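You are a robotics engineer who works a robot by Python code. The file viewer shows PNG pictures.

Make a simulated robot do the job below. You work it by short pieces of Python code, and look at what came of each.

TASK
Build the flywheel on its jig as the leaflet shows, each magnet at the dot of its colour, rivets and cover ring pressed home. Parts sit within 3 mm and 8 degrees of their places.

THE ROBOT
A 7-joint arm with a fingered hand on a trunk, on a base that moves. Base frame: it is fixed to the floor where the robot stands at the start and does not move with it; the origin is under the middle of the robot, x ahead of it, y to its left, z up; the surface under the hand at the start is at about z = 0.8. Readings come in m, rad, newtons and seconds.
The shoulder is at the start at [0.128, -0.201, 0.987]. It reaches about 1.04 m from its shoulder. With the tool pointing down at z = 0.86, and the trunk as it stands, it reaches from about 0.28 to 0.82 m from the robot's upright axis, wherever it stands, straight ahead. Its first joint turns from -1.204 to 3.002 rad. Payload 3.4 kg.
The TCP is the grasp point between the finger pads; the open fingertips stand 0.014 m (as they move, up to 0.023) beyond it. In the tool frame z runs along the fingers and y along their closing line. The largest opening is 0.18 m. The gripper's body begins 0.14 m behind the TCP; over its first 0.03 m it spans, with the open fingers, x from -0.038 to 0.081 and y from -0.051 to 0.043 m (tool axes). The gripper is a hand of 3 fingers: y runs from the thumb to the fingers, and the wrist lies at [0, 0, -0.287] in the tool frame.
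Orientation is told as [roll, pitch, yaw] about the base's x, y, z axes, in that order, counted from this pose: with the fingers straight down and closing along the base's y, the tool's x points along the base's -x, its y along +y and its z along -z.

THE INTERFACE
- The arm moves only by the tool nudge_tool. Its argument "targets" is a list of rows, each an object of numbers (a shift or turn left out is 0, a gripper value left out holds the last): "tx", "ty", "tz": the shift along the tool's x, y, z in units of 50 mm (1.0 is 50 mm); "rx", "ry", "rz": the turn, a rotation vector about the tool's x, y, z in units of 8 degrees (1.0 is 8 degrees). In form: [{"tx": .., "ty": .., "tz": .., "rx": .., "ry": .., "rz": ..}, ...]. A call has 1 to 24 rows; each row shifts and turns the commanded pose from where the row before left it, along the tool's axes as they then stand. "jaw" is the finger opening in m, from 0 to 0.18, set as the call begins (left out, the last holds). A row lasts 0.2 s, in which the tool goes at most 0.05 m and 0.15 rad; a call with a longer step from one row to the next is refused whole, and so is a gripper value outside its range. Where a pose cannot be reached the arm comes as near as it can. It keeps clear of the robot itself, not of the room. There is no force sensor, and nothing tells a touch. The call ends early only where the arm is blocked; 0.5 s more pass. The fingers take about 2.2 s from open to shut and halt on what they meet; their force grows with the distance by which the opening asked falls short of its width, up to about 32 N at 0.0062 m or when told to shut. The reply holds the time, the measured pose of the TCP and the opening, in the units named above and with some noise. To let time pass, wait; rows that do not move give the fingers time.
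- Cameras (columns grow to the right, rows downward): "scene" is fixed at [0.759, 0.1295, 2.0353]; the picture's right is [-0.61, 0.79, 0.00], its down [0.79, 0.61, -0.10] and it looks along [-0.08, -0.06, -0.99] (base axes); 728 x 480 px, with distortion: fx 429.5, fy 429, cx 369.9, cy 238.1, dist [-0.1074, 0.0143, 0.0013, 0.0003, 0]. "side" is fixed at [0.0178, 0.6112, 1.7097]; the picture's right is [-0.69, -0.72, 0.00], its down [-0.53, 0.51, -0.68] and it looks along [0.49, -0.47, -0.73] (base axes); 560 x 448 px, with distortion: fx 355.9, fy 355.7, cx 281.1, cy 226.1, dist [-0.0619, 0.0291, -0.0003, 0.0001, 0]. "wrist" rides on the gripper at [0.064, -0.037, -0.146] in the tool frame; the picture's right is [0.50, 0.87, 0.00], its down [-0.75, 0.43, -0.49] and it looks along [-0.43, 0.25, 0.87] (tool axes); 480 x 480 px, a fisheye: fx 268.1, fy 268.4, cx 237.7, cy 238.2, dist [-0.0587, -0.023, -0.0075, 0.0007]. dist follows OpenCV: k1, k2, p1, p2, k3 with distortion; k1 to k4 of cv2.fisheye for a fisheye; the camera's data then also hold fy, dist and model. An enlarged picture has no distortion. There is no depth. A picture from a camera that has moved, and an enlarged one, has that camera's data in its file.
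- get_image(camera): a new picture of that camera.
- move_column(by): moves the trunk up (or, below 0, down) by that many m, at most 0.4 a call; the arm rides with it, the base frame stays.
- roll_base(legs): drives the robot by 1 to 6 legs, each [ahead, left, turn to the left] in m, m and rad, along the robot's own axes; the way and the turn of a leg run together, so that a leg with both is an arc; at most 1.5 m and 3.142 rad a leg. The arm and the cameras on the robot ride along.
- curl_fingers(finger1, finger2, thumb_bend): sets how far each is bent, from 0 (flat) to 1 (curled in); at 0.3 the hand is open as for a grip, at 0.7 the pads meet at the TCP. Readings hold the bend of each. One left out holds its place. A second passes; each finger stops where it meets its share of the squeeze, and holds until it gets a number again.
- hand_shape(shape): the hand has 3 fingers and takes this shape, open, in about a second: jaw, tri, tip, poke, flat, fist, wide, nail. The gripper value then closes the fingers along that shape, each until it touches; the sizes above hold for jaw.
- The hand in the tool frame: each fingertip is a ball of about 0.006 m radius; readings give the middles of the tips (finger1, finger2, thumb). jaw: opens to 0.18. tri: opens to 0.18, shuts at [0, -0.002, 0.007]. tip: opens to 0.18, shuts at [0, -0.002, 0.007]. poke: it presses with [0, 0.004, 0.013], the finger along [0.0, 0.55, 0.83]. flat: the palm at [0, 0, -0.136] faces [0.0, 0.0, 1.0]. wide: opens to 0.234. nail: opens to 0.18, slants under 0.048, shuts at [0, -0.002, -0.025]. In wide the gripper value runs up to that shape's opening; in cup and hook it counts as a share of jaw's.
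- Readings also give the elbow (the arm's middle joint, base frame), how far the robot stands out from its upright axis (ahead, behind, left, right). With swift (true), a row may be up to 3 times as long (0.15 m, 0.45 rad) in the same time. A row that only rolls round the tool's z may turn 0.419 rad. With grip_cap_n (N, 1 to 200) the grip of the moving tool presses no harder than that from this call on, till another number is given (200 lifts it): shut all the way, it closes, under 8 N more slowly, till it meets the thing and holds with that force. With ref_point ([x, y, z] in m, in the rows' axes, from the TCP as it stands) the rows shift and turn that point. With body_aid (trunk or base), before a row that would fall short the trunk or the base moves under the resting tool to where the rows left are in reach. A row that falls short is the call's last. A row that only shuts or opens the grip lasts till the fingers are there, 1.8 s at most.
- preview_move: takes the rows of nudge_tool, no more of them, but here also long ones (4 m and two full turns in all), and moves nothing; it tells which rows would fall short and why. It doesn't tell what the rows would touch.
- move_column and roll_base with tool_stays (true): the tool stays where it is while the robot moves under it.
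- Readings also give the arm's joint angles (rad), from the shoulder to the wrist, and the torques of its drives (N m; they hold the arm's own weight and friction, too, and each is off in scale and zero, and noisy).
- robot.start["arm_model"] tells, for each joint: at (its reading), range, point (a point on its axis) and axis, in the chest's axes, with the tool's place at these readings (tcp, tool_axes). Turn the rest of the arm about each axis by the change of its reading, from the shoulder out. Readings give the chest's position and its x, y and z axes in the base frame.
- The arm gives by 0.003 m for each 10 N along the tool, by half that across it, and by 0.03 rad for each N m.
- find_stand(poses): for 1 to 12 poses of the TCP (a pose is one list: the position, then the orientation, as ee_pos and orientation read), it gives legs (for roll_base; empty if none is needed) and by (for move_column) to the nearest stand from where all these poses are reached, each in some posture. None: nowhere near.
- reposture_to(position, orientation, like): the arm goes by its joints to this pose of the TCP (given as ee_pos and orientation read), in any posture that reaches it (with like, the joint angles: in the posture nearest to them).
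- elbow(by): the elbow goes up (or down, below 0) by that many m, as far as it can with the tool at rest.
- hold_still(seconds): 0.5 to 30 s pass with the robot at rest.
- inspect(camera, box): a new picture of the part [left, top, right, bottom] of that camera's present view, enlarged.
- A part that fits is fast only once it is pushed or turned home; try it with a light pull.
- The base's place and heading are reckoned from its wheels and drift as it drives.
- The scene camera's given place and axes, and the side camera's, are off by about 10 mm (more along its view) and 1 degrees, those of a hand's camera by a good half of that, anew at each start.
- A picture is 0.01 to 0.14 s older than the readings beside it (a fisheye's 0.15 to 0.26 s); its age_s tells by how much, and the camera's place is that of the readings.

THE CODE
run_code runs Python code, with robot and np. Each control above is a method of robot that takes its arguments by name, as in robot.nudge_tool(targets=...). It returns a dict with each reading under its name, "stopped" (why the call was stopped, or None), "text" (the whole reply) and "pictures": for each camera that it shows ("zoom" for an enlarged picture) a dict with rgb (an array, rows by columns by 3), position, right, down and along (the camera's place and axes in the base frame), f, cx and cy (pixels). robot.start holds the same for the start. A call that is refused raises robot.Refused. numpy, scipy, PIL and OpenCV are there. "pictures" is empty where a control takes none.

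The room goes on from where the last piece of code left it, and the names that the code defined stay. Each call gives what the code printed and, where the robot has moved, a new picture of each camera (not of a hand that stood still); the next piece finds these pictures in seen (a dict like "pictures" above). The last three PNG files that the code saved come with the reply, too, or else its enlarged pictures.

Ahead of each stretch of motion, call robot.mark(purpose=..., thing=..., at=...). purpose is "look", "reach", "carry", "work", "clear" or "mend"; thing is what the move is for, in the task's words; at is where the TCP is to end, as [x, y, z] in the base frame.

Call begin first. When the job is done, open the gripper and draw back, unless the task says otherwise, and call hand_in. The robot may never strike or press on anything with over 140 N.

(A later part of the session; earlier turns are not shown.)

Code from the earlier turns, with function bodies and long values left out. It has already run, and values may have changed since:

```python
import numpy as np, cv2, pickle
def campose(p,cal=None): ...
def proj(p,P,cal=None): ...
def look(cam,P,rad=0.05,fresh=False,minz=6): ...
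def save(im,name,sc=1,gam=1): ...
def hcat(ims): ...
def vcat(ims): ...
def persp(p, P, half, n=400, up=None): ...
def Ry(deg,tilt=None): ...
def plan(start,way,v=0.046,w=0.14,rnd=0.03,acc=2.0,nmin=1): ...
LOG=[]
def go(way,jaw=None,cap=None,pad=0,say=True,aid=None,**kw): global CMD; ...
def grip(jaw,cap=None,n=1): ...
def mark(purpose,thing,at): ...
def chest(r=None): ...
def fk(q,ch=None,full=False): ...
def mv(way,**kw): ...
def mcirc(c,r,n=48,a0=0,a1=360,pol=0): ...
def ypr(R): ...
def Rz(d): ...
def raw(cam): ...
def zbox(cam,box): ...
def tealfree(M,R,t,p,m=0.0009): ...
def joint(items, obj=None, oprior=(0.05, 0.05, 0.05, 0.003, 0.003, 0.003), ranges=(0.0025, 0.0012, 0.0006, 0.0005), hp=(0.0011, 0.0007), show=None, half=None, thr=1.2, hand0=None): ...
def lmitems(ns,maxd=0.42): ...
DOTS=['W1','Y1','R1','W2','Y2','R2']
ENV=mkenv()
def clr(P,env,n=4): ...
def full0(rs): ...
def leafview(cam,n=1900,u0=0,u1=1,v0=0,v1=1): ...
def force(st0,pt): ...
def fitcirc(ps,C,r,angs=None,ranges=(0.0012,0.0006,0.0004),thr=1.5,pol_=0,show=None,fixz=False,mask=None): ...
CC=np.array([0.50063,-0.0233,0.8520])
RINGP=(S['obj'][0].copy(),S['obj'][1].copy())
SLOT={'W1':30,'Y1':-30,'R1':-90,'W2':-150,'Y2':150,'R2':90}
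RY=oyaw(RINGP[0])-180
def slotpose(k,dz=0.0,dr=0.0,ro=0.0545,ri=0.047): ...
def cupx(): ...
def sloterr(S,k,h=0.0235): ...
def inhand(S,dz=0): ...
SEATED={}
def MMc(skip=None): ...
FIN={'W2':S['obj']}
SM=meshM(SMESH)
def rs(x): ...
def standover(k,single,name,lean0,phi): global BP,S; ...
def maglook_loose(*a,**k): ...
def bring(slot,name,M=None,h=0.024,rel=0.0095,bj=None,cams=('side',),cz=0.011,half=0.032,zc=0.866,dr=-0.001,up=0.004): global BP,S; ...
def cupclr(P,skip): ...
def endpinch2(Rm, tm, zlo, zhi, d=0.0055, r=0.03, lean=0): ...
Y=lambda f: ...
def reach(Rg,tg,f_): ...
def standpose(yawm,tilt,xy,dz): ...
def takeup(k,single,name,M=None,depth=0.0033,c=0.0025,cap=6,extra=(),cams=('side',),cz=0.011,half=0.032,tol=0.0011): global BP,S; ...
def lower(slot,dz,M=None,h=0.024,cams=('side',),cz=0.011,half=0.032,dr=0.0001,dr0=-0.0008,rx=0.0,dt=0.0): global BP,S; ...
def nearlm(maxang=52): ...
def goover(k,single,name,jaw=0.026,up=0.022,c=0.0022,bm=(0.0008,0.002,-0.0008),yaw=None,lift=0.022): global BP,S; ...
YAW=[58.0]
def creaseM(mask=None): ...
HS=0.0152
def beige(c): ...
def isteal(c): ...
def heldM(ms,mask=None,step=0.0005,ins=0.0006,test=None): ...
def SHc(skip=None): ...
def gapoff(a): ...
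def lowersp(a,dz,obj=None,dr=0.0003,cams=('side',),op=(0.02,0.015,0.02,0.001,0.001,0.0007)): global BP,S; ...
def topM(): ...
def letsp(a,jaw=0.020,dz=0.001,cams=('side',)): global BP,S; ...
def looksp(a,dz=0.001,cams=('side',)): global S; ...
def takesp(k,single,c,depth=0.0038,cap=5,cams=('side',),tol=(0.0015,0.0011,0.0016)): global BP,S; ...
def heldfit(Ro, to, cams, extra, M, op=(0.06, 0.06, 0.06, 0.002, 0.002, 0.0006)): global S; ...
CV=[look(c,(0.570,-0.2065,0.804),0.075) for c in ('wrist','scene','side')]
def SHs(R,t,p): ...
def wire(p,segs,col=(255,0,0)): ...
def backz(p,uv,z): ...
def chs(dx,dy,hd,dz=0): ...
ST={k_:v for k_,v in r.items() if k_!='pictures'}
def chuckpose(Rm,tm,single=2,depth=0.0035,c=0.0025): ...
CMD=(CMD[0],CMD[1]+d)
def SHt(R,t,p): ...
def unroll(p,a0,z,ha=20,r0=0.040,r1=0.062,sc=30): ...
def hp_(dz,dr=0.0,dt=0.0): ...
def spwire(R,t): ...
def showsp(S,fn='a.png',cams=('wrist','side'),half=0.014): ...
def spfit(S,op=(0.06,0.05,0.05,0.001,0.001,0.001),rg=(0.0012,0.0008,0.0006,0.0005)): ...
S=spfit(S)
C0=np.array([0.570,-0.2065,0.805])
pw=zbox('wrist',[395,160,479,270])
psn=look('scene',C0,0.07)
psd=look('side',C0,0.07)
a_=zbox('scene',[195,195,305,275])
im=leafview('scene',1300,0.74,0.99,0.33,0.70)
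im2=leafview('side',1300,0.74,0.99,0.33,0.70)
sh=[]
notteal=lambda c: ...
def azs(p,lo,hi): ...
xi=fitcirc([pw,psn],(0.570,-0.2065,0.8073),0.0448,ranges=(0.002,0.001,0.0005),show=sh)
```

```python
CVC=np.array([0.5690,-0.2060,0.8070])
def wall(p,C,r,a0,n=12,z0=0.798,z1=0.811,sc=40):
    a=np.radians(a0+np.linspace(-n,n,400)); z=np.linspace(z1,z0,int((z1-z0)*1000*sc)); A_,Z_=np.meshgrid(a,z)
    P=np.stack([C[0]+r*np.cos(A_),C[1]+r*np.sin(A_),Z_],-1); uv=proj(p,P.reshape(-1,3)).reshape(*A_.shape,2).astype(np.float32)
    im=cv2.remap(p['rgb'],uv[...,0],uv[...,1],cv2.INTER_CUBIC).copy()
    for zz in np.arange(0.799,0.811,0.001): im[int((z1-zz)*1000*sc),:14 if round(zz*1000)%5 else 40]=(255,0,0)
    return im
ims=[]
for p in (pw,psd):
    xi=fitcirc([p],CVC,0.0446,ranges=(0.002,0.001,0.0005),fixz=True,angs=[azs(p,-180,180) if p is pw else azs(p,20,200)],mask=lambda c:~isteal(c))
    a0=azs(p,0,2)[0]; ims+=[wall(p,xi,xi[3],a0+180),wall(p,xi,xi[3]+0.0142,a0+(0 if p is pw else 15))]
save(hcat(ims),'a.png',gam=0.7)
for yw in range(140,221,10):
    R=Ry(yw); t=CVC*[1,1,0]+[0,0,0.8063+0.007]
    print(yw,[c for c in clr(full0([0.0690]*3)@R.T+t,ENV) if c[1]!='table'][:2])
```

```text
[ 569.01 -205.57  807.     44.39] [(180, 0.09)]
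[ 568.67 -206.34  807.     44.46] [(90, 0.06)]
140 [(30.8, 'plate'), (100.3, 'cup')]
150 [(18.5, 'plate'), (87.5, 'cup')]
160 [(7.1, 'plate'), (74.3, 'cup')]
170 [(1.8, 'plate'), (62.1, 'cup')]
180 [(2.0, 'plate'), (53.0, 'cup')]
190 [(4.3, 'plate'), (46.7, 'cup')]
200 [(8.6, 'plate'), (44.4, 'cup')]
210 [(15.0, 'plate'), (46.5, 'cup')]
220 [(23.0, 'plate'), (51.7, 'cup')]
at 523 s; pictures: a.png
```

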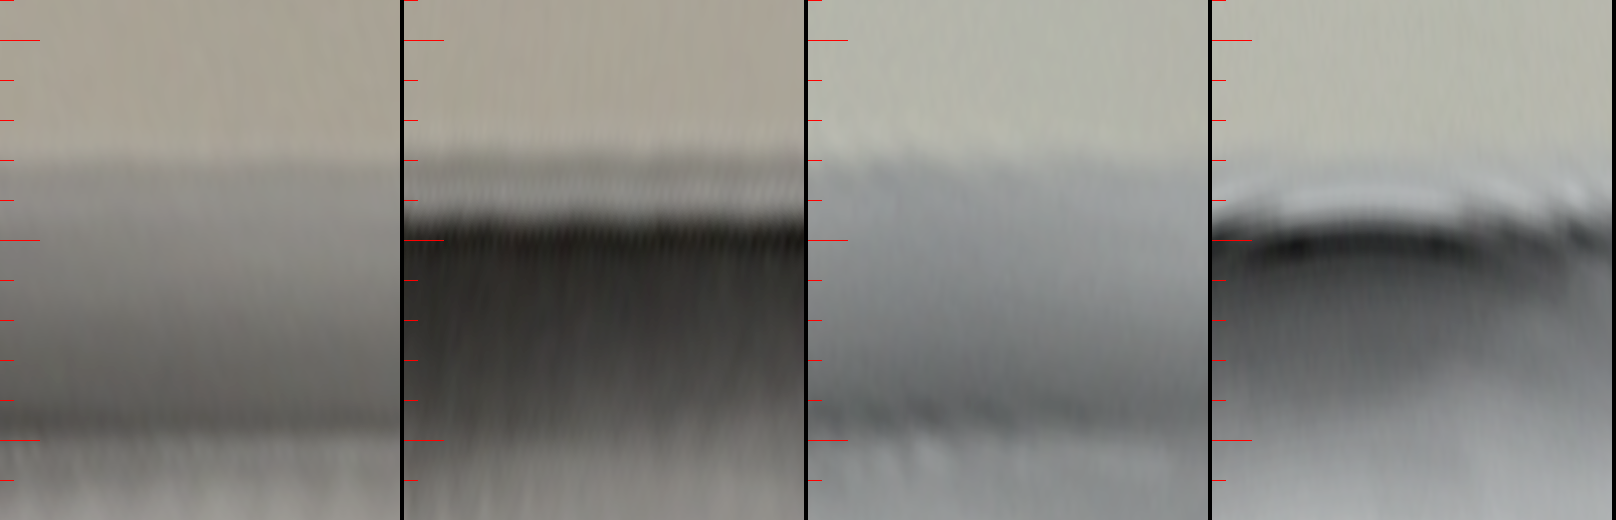

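```python
def covM(R,t,p):
    cam=R.T@(campose(p)[1]-t)
    Mi=mcirc([0,0,0],0.0444,72); Mo=mcirc([0,0,0],0.0586,90)
    Mo=Mo[((cam[:2]-Mo[:,:2])*Mo[:,:2]).sum(1)<0]
    M=np.vstack([Mi,Mo]); return tealfree(M,R,t,p,0.002)
def covlook(Ro,to,op,cams=('side',),extra=(),hand0=None,ranges=(0.003,0.0015,0.0008,0.0005),hp=(0.002,0.002)):
    for c in ('wrist',)+tuple(cams): raw(c)
    sh=[]; items=[(look('wrist',to,0.064),covM,'obj',0.0002)]+[(look(c,to,0.064),covM,'obj',0.0003) for c in cams]
    S=joint(items+list(extra() if callable(extra) else extra),(Ro,to),oprior=op,hp=hp,show=sh,half=0.075,hand0=hand0,ranges=ranges)
    R,t=S['hand']; R_,t_=S['obj']; S['RI']=(R.T@R_,R.T@(t_-t)); print(S['fit'],np.round(S['dh']*1000,1),'sd',np.round(S['sd'][6:]*1000,2))
    print('cover',t_,ypr(R_),'| hand',t,ypr(R@np.diag([-1,1,-1])),'bias',t-CMD[1],'in tool',S['RI'][1])
    b=(np.array(ST['fingertips'])@R.T+t-t_)@R_; print(['r %.1f h %.1f'%(np.hypot(x[0],x[1])*1000,x[2]*1000) for x in b])
    save(hcat([cv2.resize(s,(800,800)) for s in sh[:1+len(cams)]]),'a.png',gam=0.8); return S
CVC=np.array([0.5689,-0.2060,0.8071]); Rg=Ry(150); tg=np.r_[CVC[:2],0.8060+0.007]
BP=np.array([0.0,0.001,-0.001]); t0=CMD[1].copy(); tc=tg-BP; u=(tc-t0)*[1,1,0]; L=np.linalg.norm(u); u/=L
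way=[(t0+[0,0,0.024],CMD[0]),(np.r_[(t0+0.05*u)[:2],0.899],Ry(170)),(np.r_[(tc-0.055*u)[:2],0.892],Ry(154)),(tc+[0,0,0.045]-0.008*u,Rg),(tc+[0,0,0.024],Rg,0.6)]
poses=plan(CMD,way,rnd=0.02); print(len(poses))
for i,(R,t) in enumerate(poses):
    rr=min(0.069,0.016+0.0085*(i+1)); print(i,t,clr(full0([rr]*3)@R.T+t-[0,0,0.005],ENV)[:2])
```

```text
9
0 [0.4771 0.0217 0.8811] [(2.7, 'cup'), (12.7, 'wall')]
1 [0.4858 0.     0.895 ] [(16.3, 'cup'), (17.4, 'spindle')]
2 [ 0.501  -0.0378  0.8982] [(20.3, 'cup'), (27.7, 'spindle')]
3 [ 0.5163 -0.0759  0.8963] [(18.4, 'cup'), (27.9, 'spindle')]
4 [ 0.5315 -0.1139  0.8942] [(16.6, 'cup'), (24.5, 'wall')]
5 [ 0.5467 -0.1517  0.8905] [(40.1, 'cup'), (44.1, 'wall')]
6 [ 0.5597 -0.1842  0.8707] [(40.7, 'plate'), (52.4, 'table')]
7 [ 0.5671 -0.2025  0.8507] [(27.8, 'plate'), (32.5, 'table')]
8 [ 0.5689 -0.207   0.838 ] [(19.8, 'table'), (23.0, 'plate')]
at 523 s; pictures: none, as the robot has not moved
```

```python
mark('reach','cover ring',tg)
go(way,jaw=0.126,pad=3,rnd=0.02,acc=1.2)
S=covlook(np.eye(3),CVC,(0.001,0.001,1e-5,0.0005,0.0005,0.0002),cams=(),extra=lambda:nearlm(52),hand0=CMD[1]+BP)
raw('scene'); pj=look('scene',CC,0.07); save(persp(pj,CC,0.07,900)['rgb'],'b.png',gam=0.7)
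```

```text
t=525.2 pos [ 0.5686 -0.208   0.8378] yaw 150.06 | err mm [-0.3 -1.  -0.2] mrad [-1.2  1.9  1. ] w 0.127 stop None
   q [1.07, 1.92, -1.588, 1.353, -1.257, 1.098, -1.337] tips [[60.1, 33.1, 6.5], [-59.9, 34.2, 7.9], [0.3, -68.5, 7.4]] bend [0.42, 0.42, 0.42]
[(141, 0.03), (30, 0.03), (30, 0.06)] [ 2.5  1.3 -2.9 -2.3  1.  -0.3] sd [0.98 0.98 0.01 0.19 0.15 0.18]
cover [ 0.5691 -0.206   0.8072] yaw 0.00 tilt(x,y) 0.01 0.00 | hand [ 0.5666 -0.2072  0.8367] yaw 149.95 tilt(x,y) 0.13 -0.10 bias [-0.0023 -0.0002 -0.0013] in tool [ 0.0016 -0.0023  0.0295]
['r 68.4 h 22.8', 'r 71.4 h 21.7', 'r 66.2 h 22.1']
at 525 s; pictures: scene, wrist, side, a.png, b.png
```

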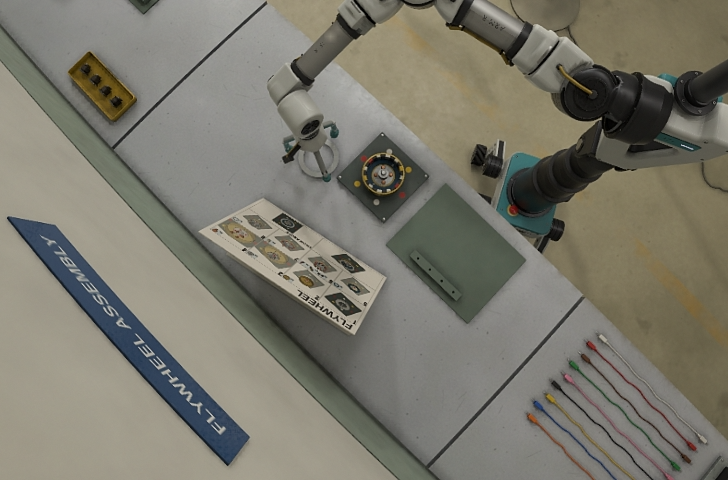

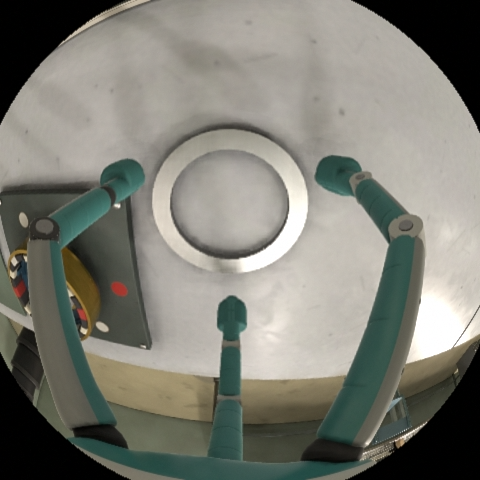

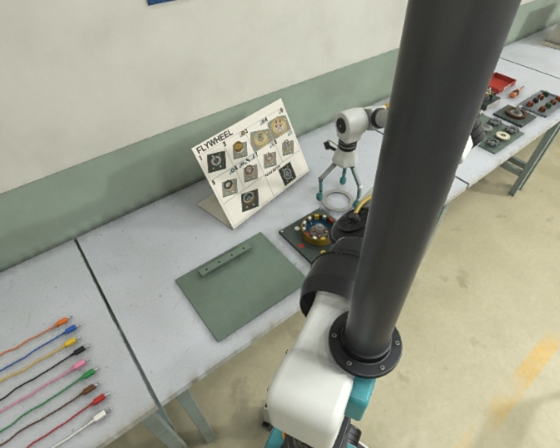

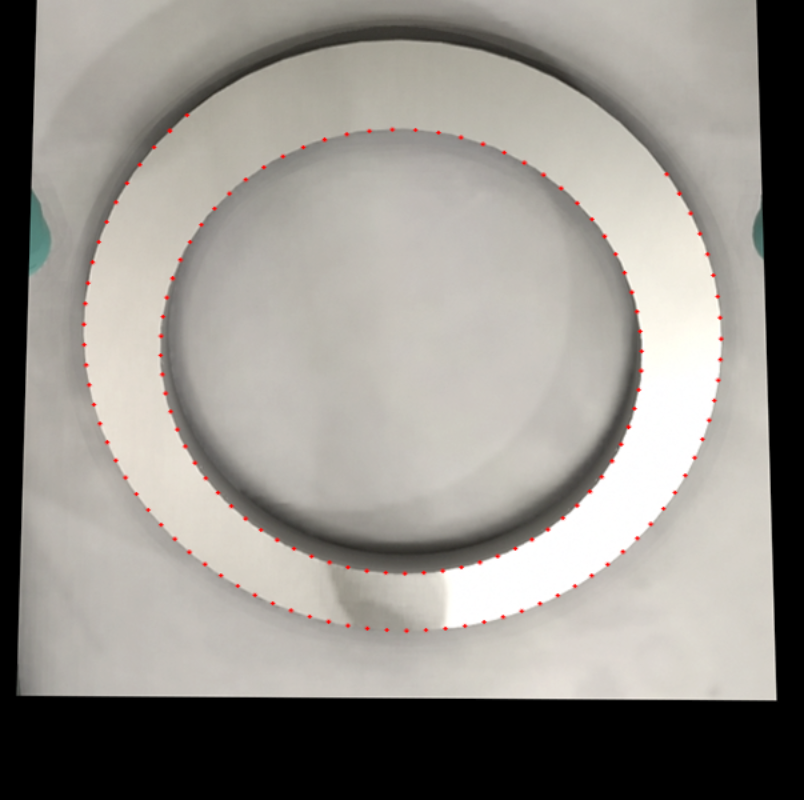

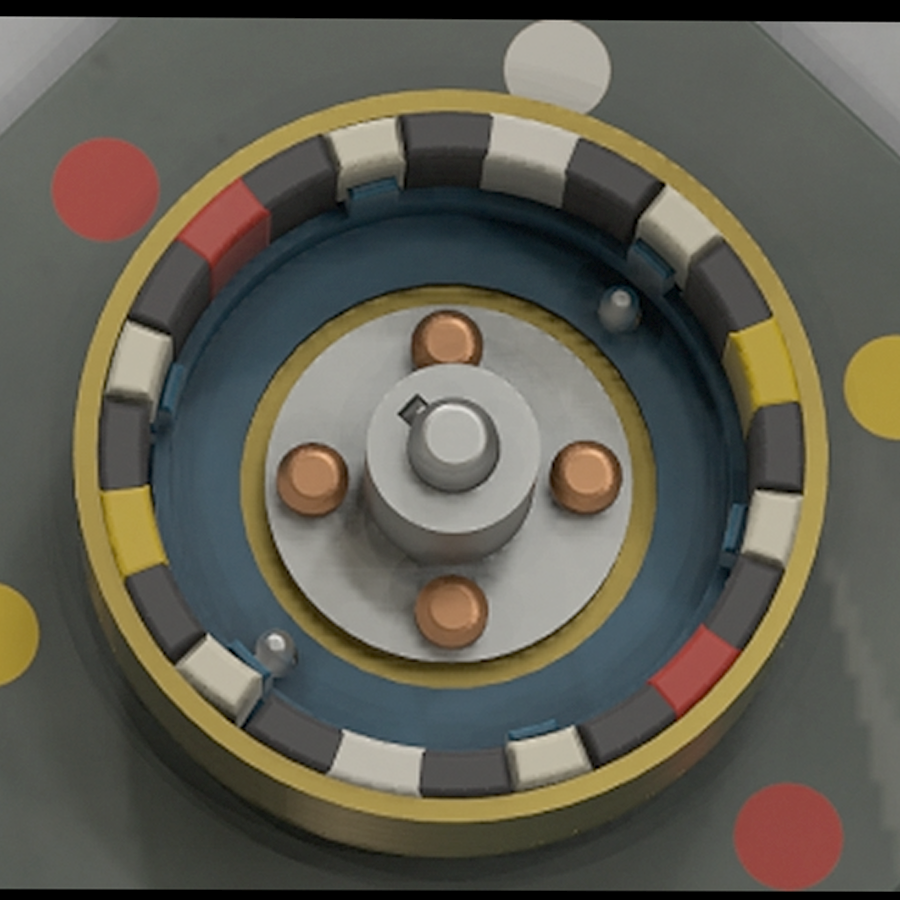

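```python
SC=S; raw('side')
def part(key,Ro,to,M,h,half):
    cen=to-[0,0,0.004]; its=[(look('scene',cen,half),M,'obj',0.0002)]
    a=SLOT.get(key,key)
    if a in (0,30,60,90,120,150,300,-30,-90): its.append((look('side',cen,half),M,'obj',0.0002))
    S1=joint(its,(Ro,to),oprior=(0.02,0.02,0.05,0.001,0.001,0.0005),ranges=(0.001,0.0006,0.0005)); print(key,S1['fit'],end=' '); sloterr(S1,key,h); return S1
for a in (0,60,120,180,240,300): part(a,*FIN[a],SHc(),HS,0.014)
for key in SLOT: part(key,*FIN[key],MMc(key),0.024,0.028)
def unroll2(p,z):
    a=np.radians(RY+np.linspace(-30,150,1900)); out=[]
    for off in (0,np.pi):
        r=np.linspace(0.060,0.042,int(18*1900/(np.pi*50.75))); A_,R_=np.meshgrid(a+off,r)
        P=np.stack([RINGP[1][0]+R_*np.cos(A_),RINGP[1][1]+R_*np.sin(A_),z+0*A_],-1); uv=proj(p,P.reshape(-1,3)).reshape(*A_.shape,2).astype(np.float32)
        im=cv2.remap(p['rgb'],uv[...,0],uv[...,1],cv2.INTER_CUBIC).copy()
        for d_ in (0,60,120):
            for e_ in (-6.5,6.5): im[::5,int((d_+e_+30)/180*1899)]=(255,0,0)
        out.append(im)
    return vcat(out)
save(unroll2(pj,0.8526),'a.png',gam=0.7); S=SC
```

```text
0 [(1, 0.13), (6, 0.04)] slot 0 top (rad,tan,z) [-0.13 -0.79  0.72] bottom [ -0.06  -0.77 -14.48] rot (about rad,tan,z) [ 0.07 -0.26  4.37]
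60 [(14, 0.04), (24, 0.02)] slot 60 top (rad,tan,z) [-0.12  0.41  0.93] bottom [ -0.09   0.36 -14.26] rot (about rad,tan,z) [-0.2  -0.14 -0.91]
120 [(41, 0.05), (18, 0.03)] slot 120 top (rad,tan,z) [ 0.54 -0.19  0.97] bottom [  0.27  -0.3  -14.23] rot (about rad,tan,z) [-0.42  1.02  0.29]
180 [(39, 0.02)] slot 180 top (rad,tan,z) [ 0.32 -0.64  0.74] bottom [  0.19  -0.78 -14.45] rot (about rad,tan,z) [-0.53  0.52 -0.16]
240 [(57, 0.05)] slot 240 top (rad,tan,z) [-0.33 -0.34  0.83] bottom [ -0.32  -0.41 -14.37] rot (about rad,tan,z) [-0.26 -0.02 -1.87]
300 [(47, 0.04), (27, 0.05)] slot 300 top (rad,tan,z) [ 0.31 -1.07  0.8 ] bottom [  0.48  -1.1  -14.4 ] rot (about rad,tan,z) [-0.08 -0.67 -1.86]
W1 [(97, 0.14), (136, 0.1)] slot W1 top (rad,tan,z) [0.5  1.02 1.56] bottom [  0.28   0.6  -22.44] rot (about rad,tan,z) [-1.01  0.51  0.5 ]
Y1 [(131, 0.11), (120, 0.11)] slot Y1 top (rad,tan,z) [ 0.58 -0.57  1.89] bottom [ -0.43  -0.71 -22.09] rot (about rad,tan,z) [-0.36  2.41 -1.68]
R1 [(138, 0.08), (147, 0.14)] slot R1 top (rad,tan,z) [ 0.13 -0.97  2.01] bottom [ -0.07  -1.15 -21.99] rot (about rad,tan,z) [-0.44  0.49 -1.5 ]
W2 [(123, 0.08)] slot W2 top (rad,tan,z) [ 0.14 -0.18  1.52] bottom [ -0.35  -0.03 -22.47] rot (about rad,tan,z) [ 0.35  1.18 -0.12]
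Y2 [(163, 0.12), (92, 0.1)] slot Y2 top (rad,tan,z) [ 0.48 -0.27  1.83] bottom [  0.39  -0.12 -22.17] rot (about rad,tan,z) [0.37 0.2  0.47]
R2 [(92, 0.14), (83, 0.09)] slot R2 top (rad,tan,z) [0.5  0.6  1.77] bottom [  0.23   0.62 -22.22] rot (about rad,tan,z) [0.05 0.65 1.13]
at 525 s; pictures: a.png
```

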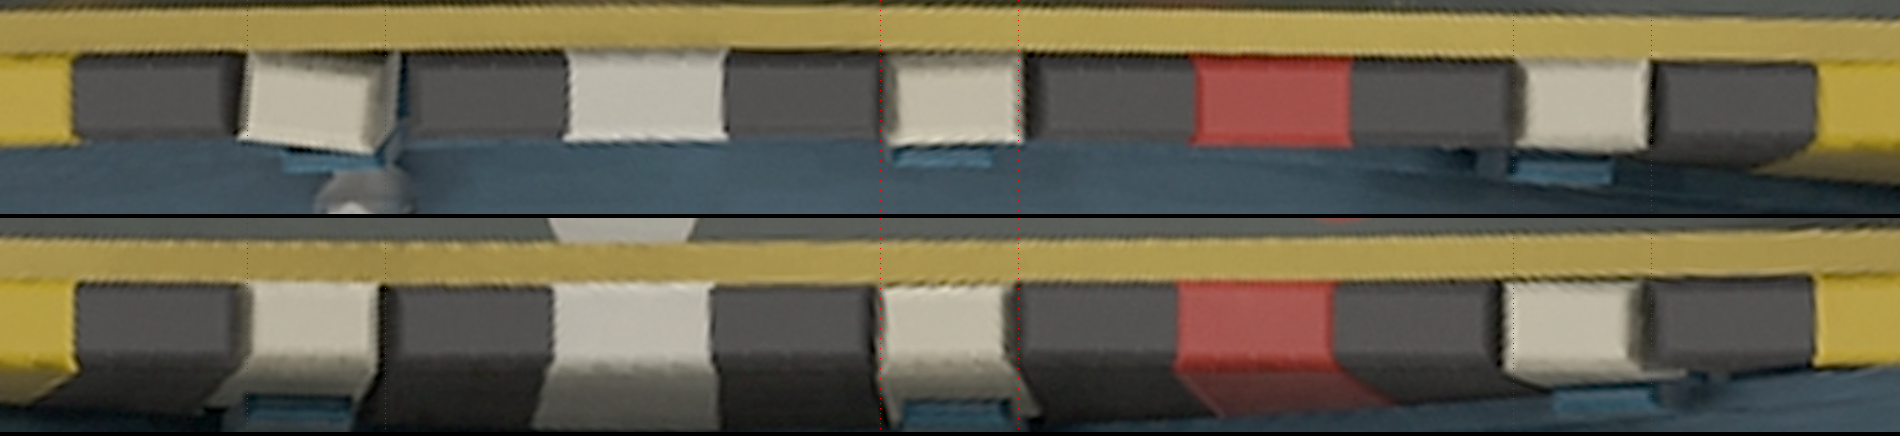

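```python
Ro,to=FIN[0]; Rs,ts=slotpose(0); out=[]; ims=[]
for rep in range(4):
    raw('scene'); raw('side'); cen=to-[0,0,0.003]; ps=[look('scene',cen,0.012),look('side',cen,0.012)]
    def Mt(R,t,p):
        M=SM(R,t,p); P=M[:,:3]@R.T+t
        if p['cam']=='scene': return M[M[:,2]>-0.0012]
        return M[M[:,2]>-0.0045]
    sh=[]
    S1=joint([(ps[0],Mt,'obj',0.0001),(ps[1],Mt,'obj',0.0001)],(Rs@Rz(4+rep),to+[0,0,0.0002]),oprior=(0.01,0.02,0.1,0.001,0.001,0.0003),ranges=(0.0008,0.0005,0.0004),show=sh,half=0.011)
    print(S1['fit'],end=' '); sloterr(S1,0,HS)
def ortho_local(p,Rs,ts,z,half=0.010,n=800):
    g=np.linspace(-half,half,n); U,V=np.meshgrid(g,-g); P=ts+U[...,None]*Rs[:,1]+V[...,None]*Rs[:,0]; P[...,2]=z
    uv=proj(p,P.reshape(-1,3)).reshape(n,n,2).astype(np.float32); return cv2.remap(p['rgb'],uv[...,0],uv[...,1],cv2.INTER_CUBIC).copy()
for p in ps:
    im=ortho_local(p,Rs,ts,0.8521); W_=spwire(*S1['obj'])[:40]; l=(W_-ts)@Rs
    for q_ in l: cv2.circle(im,(int(400+q_[1]*40000),int(400-q_[0]*40000)),2,(255,0,0),-1)
    ims.append(im)
save(hcat(ims),'a.png',gam=0.8); S=SC
```

```text
[(23, 0.07), (34, 0.03)] slot 0 top (rad,tan,z) [ 0.   -1.27  0.51] bottom [ -0.27  -1.43 -14.69] rot (about rad,tan,z) [-0.54  1.07  5.13]
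[(23, 0.06), (34, 0.03)] slot 0 top (rad,tan,z) [ 0.   -1.25  0.51] bottom [ -0.27  -1.42 -14.68] rot (about rad,tan,z) [-0.6   1.05  5.06]
[(23, 0.06), (34, 0.03)] slot 0 top (rad,tan,z) [ 0.   -1.27  0.51] bottom [ -0.27  -1.42 -14.69] rot (about rad,tan,z) [-0.54  1.06  5.09]
[(23, 0.06), (34, 0.03)] slot 0 top (rad,tan,z) [ 0.   -1.26  0.51] bottom [ -0.29  -1.43 -14.68] rot (about rad,tan,z) [-0.59  1.13  5.09]
at 525 s; pictures: a.png
```

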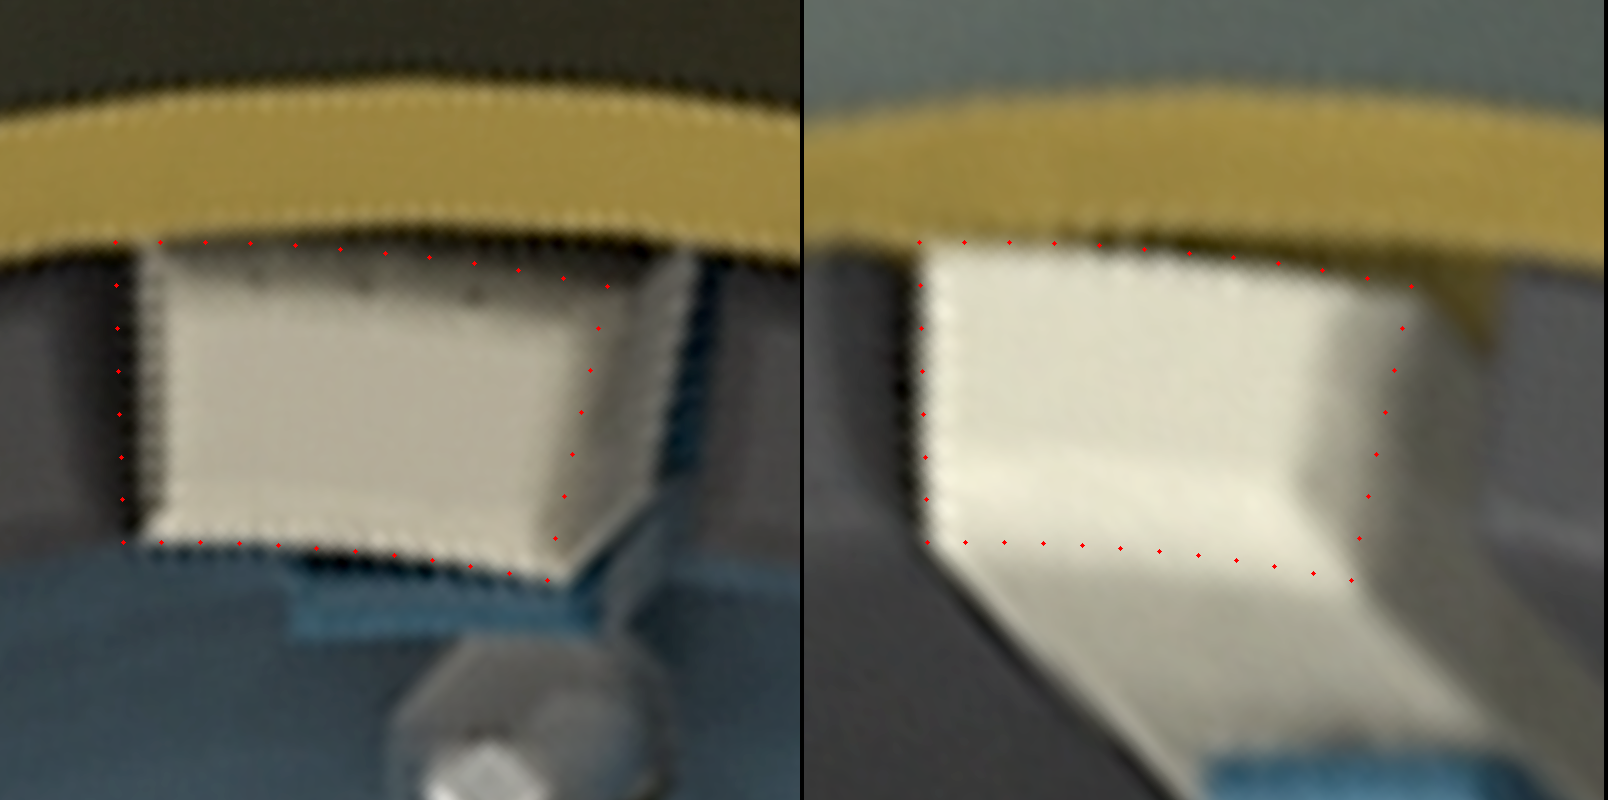

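```python
CVC=S['obj'][1].copy(); BP=S['hand'][1]-CMD[1]+[0.0004,0.0002,0.0002]; ST0=dict(ST)
tg=np.r_[CVC[:2],0.8131]; mark('reach','cover ring',tg)
mv([(tg+[0,0,0.008],Rg,0.5),(tg,Rg,0.15)],pad=2)
S=covlook(np.eye(3),CVC,(0.001,0.001,1e-5,0.0003,0.0003,0.0001),cams=(),extra=lambda:nearlm(52),hand0=CMD[1]+BP); print(force(ST0,np.array([0,0,0.007])))
```

```text
t=526.3 pos [ 0.571  -0.2069  0.8142] yaw 150.00 | err mm [ 0.1 -0.9  0. ] mrad [-1.2  1.9  0. ] w 0.127 stop None
   q [1.061, 1.887, -1.634, 1.33, -1.237, 1.044, -1.342] tips [[60.1, 33.1, 6.5], [-59.9, 34.2, 7.9], [0.3, -68.5, 7.4]] bend [0.42, 0.42, 0.42]
[(139, 0.03), (30, 0.02), (30, 0.06)] [-0.4 -1.2 -2.4 -1.6  0.9  0. ] sd [0.97 0.97 0.01 0.16 0.13 0.09]
cover [ 0.5691 -0.206   0.8072] yaw 0.00 tilt(x,y) 0.00 -0.00 | hand [ 0.5692 -0.2067  0.8143] yaw 149.90 tilt(x,y) -0.05 0.10 bias [-0.0018 -0.0007  0.0001] in tool [-0.0004 -0.0006  0.0071]
['r 69.2 h 0.7', 'r 68.9 h -0.9', 'r 67.9 h -0.4']
(array([-1.1775,  1.1497,  4.0806]), array([-0.3, -1. , -1.1, -0.7,  0.1, -0.1,  0. ]))
at 526 s; pictures: scene, wrist, side, a.png
```

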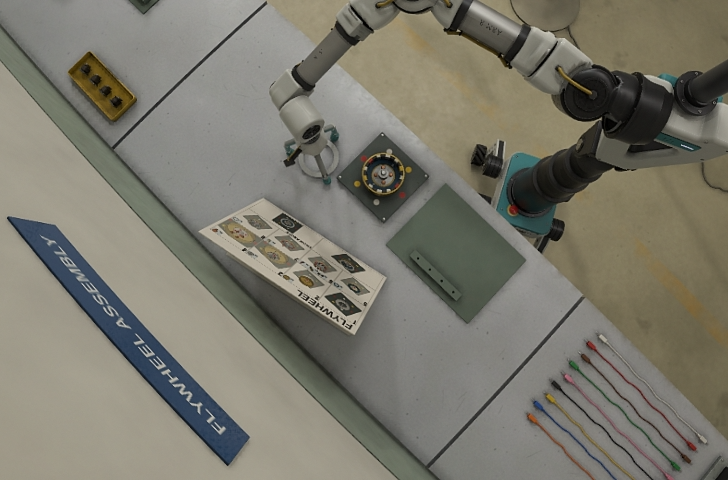

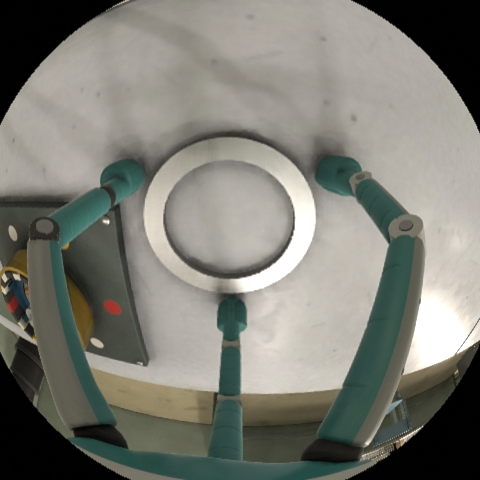

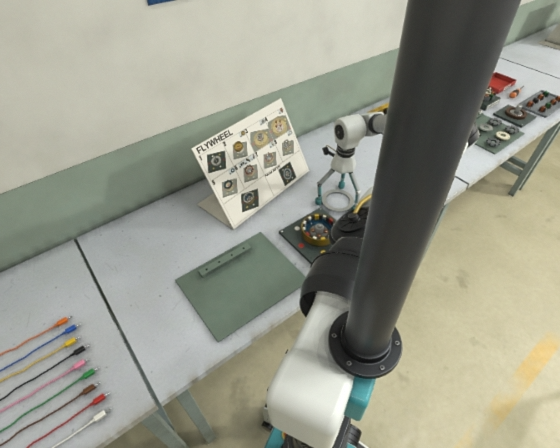

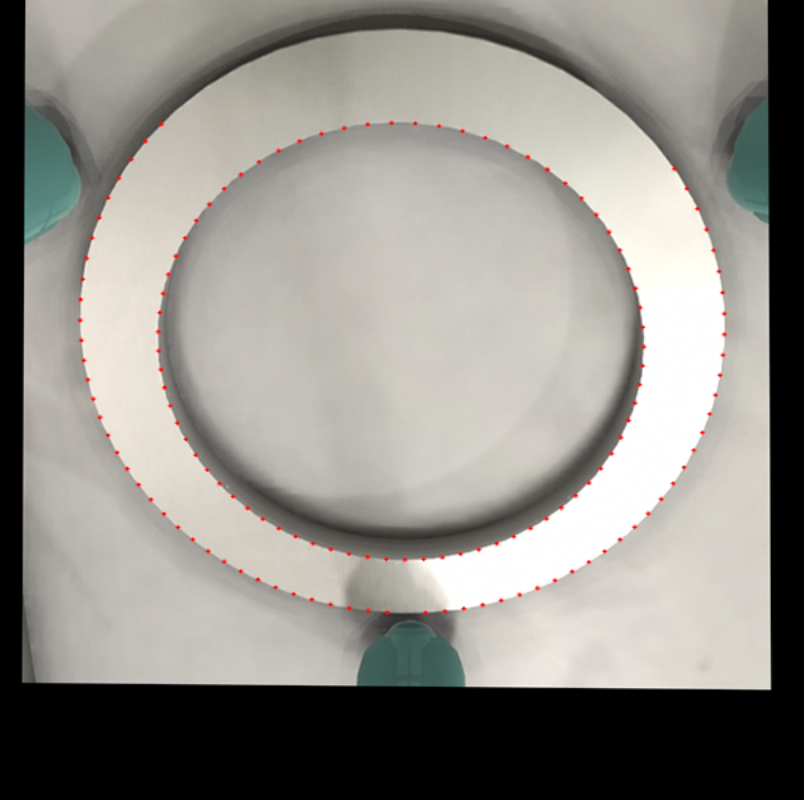

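```python
BP=S['hand'][1]-CMD[1]
go([(CMD[1]+[0,0.0003,-0.0011],CMD[0],0.1)],say=False)
grip(0.108,cap=8,n=4)
S=covlook(np.eye(3),CVC,(0.02,0.02,1e-5,0.001,0.001,0.0005),cams=(),extra=lambda:nearlm(52),hand0=CMD[1]+BP,hp=(0.001,0.001)); print(force(ST0,np.array([0,0,0.007])))
```

```text
t=528.1 pos [ 0.571  -0.2076  0.8141] yaw 150.06 | err mm [ 0.1 -1.9  1. ] mrad [-3.   2.9  1. ] w 0.1105 stop None
   q [1.059, 1.885, -1.635, 1.33, -1.237, 1.044, -1.34] tips [[54.5, 31.3, 6.9], [-54.0, 31.4, 8.1], [0.1, -61.8, 6.6]] bend [0.45, 0.45, 0.45]
[(128, 0.03), (30, 0.04), (30, 0.06)] [-0.6 -0.9 -1.8 -1.5  1.4 -1.8] sd [3.84 3.93 0.01 0.25 0.2  0.3 ]
cover [ 0.5693 -0.2065  0.807 ] yaw -0.00 tilt(x,y) 0.07 -0.02 | hand [ 0.5688 -0.2064  0.8121] yaw 149.99 tilt(x,y) 0.07 0.19 bias [-0.0021 -0.0007 -0.001 ] in tool [ 0.0004 -0.0002  0.0051]
['r 62.6 h -1.6', 'r 62.9 h -3.0', 'r 61.6 h -1.7']
(array([-0.7   ,  0.6179,  2.7159]), array([ 0.4, -0.6, -1.2, -0.2, -0. , -0.2,  0. ]))
at 528 s; pictures: scene, wrist, side, a.png
```

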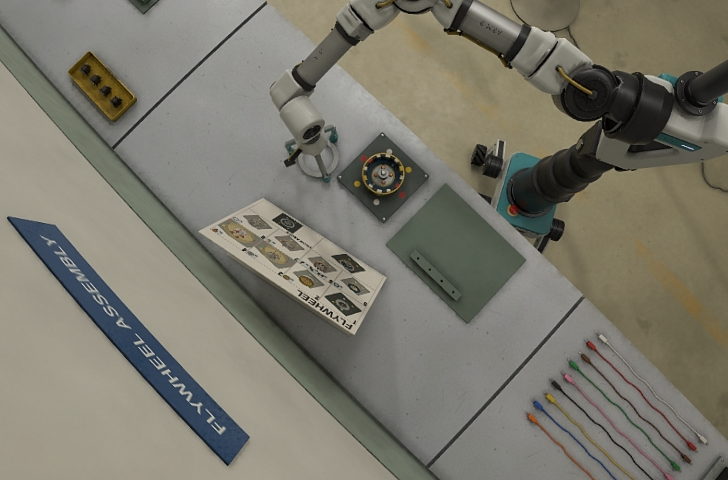

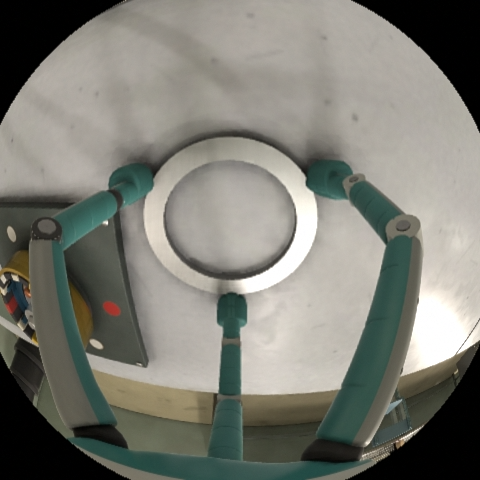

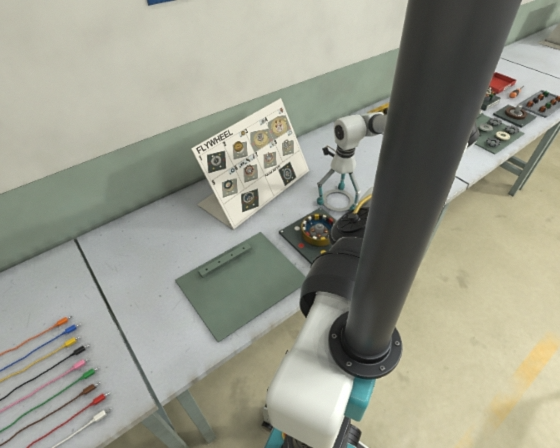

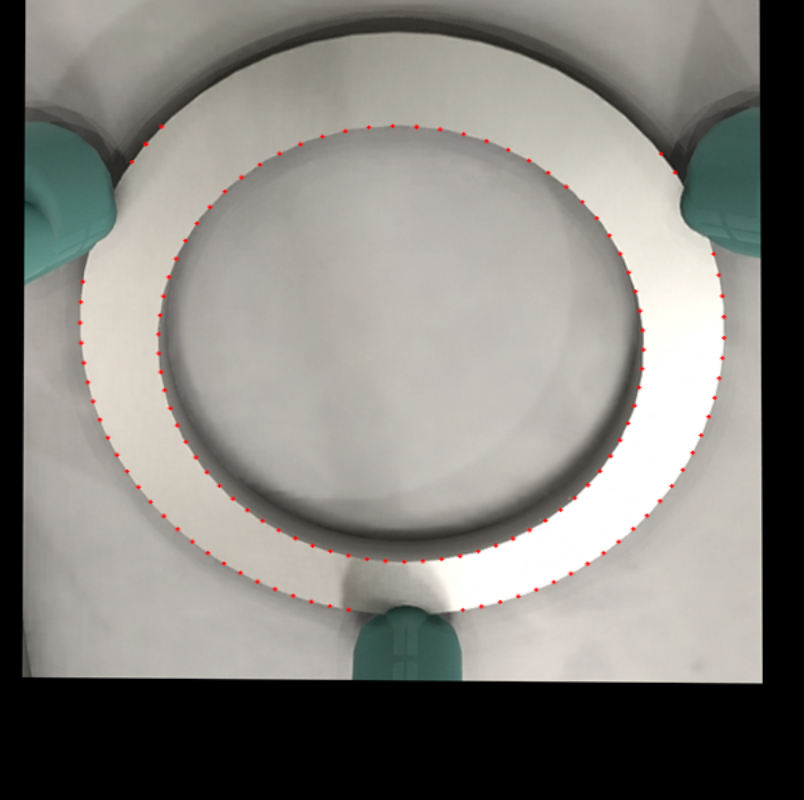

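```python
BP=S['hand'][1]-CMD[1]; RI=S['RI']; t0=CMD[1].copy()
CT=np.array([0.5002,-0.0232]); bj=np.array([-0.0012,-0.0003,-0.0008])
th=np.r_[CT,0.8650]-Rg@RI[1]; u=(th-t0)*[1,1,0]; u/=np.linalg.norm(u)
mark('carry','cover ring',np.r_[CT,0.8556]-Rg@RI[1])
way=[(t0+[0,0,0.016],Rg,0.25),(np.r_[(t0+0.035*u)[:2],0.884],Rg,0.8),(np.r_[(th-0.012*u-bj)[:2],0.887],Rg,0.8),(th-bj+[0,0,0.008],Rg,0.4),(th-bj,Rg,0.2)]
poses=plan(CMD,way,rnd=0.015); ringb=np.vstack([mcirc([0,0,0.007],0.0625,24)[:,:3]]); print(len(poses))
go(way,pad=3,rnd=0.015); BP=bj
S=covlook(*inhand(S),(0.03,0.03,1e-5,0.001,0.001,0.002),cams=('side',),extra=lambda:lmitems(DOTS),hand0=CMD[1]+BP,hp=(0.002,0.002)); print(force(ST0,np.array([0,0,0.007])))
```

```text
10
t=530.8 pos [ 0.5011 -0.0233  0.8726] yaw 150.06 | err mm [ 0.1 -0.5  1.7] mrad [-2.2  0.1  1. ] w 0.1065 stop None
   q [1.042, 2.066, -1.454, 2.002, -1.492, 1.107, -0.757] tips [[52.0, 29.3, 6.6], [-52.0, 30.6, 6.4], [-0.6, -59.3, 6.8]] bend [0.46, 0.46, 0.46]
[(95, 0.27), (95, 0.22), (30, 0.07), (22, 0.04)] [ 0.  -0.9 -3.1 -0.5  1.6  0.3] sd [3.4  3.58 0.01 0.11 0.11 0.15]
cover [ 0.5009 -0.0237  0.8653] yaw 0.00 tilt(x,y) 2.54 -1.08 | hand [ 0.4997 -0.0226  0.8715] yaw 149.91 tilt(x,y) -0.06 0.14 bias [-0.0013  0.0003  0.0006] in tool [0.0016 0.0004 0.0062]
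['r 58.0 h 2.0', 'r 61.5 h -3.0', 'r 59.7 h -0.4']
(array([-0.6414, -3.3613,  5.7095]), array([-0.3, -2.8, -1.2,  1.5,  0.1, -0. ,  0.1]))
at 531 s; pictures: scene, wrist, side, a.png
```

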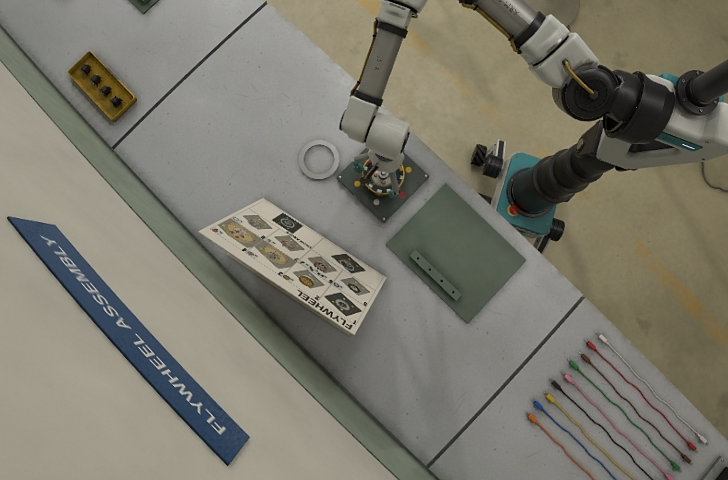

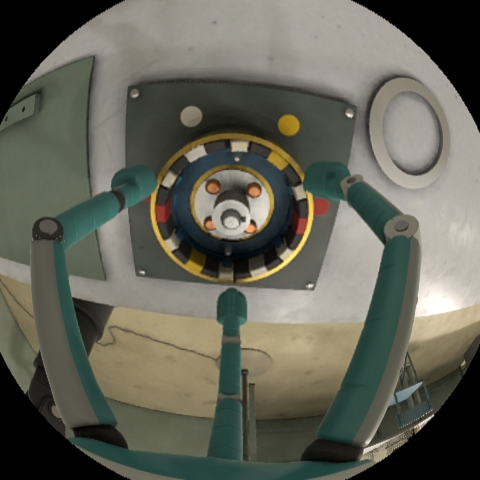

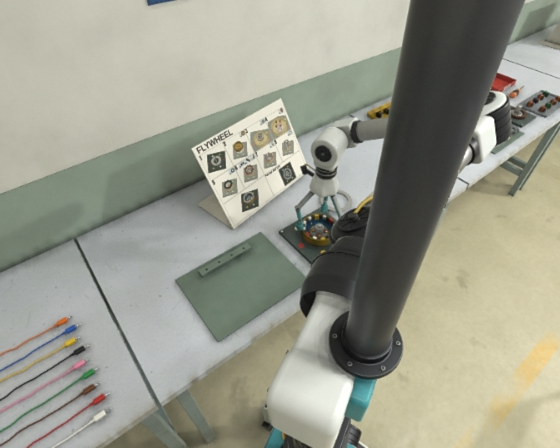

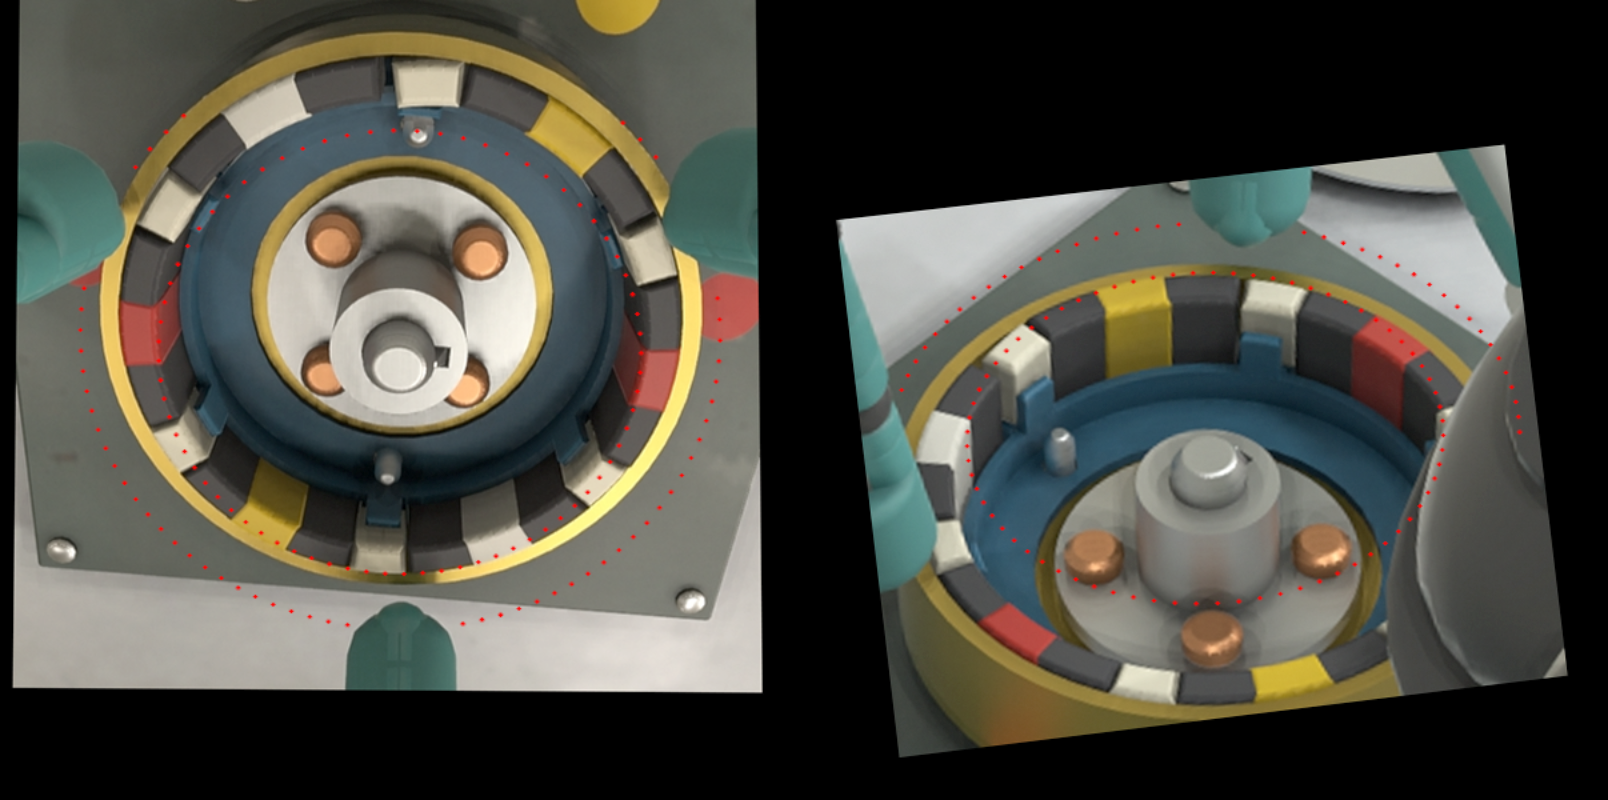

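```python
raw('wrist'); S0=joint(cupx(),None,hp=(0.002,0.002),hand0=CMD[1]+BP); print(S0['fit'],S0['hand'][1],S0['hand'][1]-CMD[1])
C0=np.array([0.573,-0.198,0.8071]); raw('scene'); psn=look('scene',C0,0.075); pw=zbox('wrist',[360,70,460,195]); pw['adj']=S0['adj']; sh=[]
xi=fitcirc([psn],C0,0.0445,ranges=(0.006,0.004,0.002,0.001,0.0005),fixz=True,show=sh)
xw=fitcirc([pw],xi[:3],0.0445,ranges=(0.002,0.001,0.0005),fixz=True,show=sh)
save(hcat(sh),'a.png',gam=0.8); print('moved',xi[:2]-[0.5687,-0.2059])
for yw in range(130,171,10):
    t=xi[:3]*[1,1,0]+[0,0,0.812]; print(yw,[c for c in clr(full0([0.0690]*3)@Ry(yw).T+t,ENV) if c[1]!='table'][:2])
for st,cm in LOG[-5:]:
    print(st['clock'],np.round(fk(np.array(st['joint angles']),chest(st))[1],4),cm[1],st['gripper_width'],st['joint torques'])
```

```text
[(60, 0.07), (30, 0.07), (21, 0.04)] [ 0.4998 -0.0225  0.8711] [-0.0012  0.0003  0.0002]
[ 572.75 -201.02  807.1    44.52] [(180, 0.04)]
[ 572.88 -200.9   807.1    44.42] [(180, 0.13)]
moved [0.0041 0.0049]
130 [(42.7, 'plate'), (80.3, 'cup')]
140 [(31.0, 'plate'), (95.0, 'cup')]
150 [(18.9, 'plate'), (86.6, 'cup')]
160 [(6.6, 'plate'), (73.0, 'cup')]
170 [(-2.6, 'plate'), (60.5, 'cup')]
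525.2 [ 0.5639 -0.2069  0.841 ] [ 0.5689 -0.207   0.838 ] 0.127 [0.32, 12.87, 9.1, -1.64, 0.64, 0.12, 0.03]
526.3 [ 0.5666 -0.2066  0.818 ] [ 0.5709 -0.206   0.8142] 0.127 [0.01, 11.84, 8.02, -2.33, 0.74, 0.0, 0.03]
526.8 [ 0.5667 -0.2057  0.8176] [ 0.5709 -0.2057  0.8131] 0.1259 [0.39, 12.18, 7.59, -1.54, 0.61, 0.14, 0.08]
528.1 [ 0.5659 -0.2057  0.8171] [ 0.5709 -0.2057  0.8131] 0.1105 [0.74, 12.28, 7.91, -1.89, 0.6, -0.03, 0.06]
530.8 [ 0.4954 -0.0212  0.874 ] [ 0.501  -0.0228  0.8709] 0.1065 [0.02, 10.09, 7.86, -0.11, 0.75, 0.07, 0.09]
at 531 s; pictures: a.png
```

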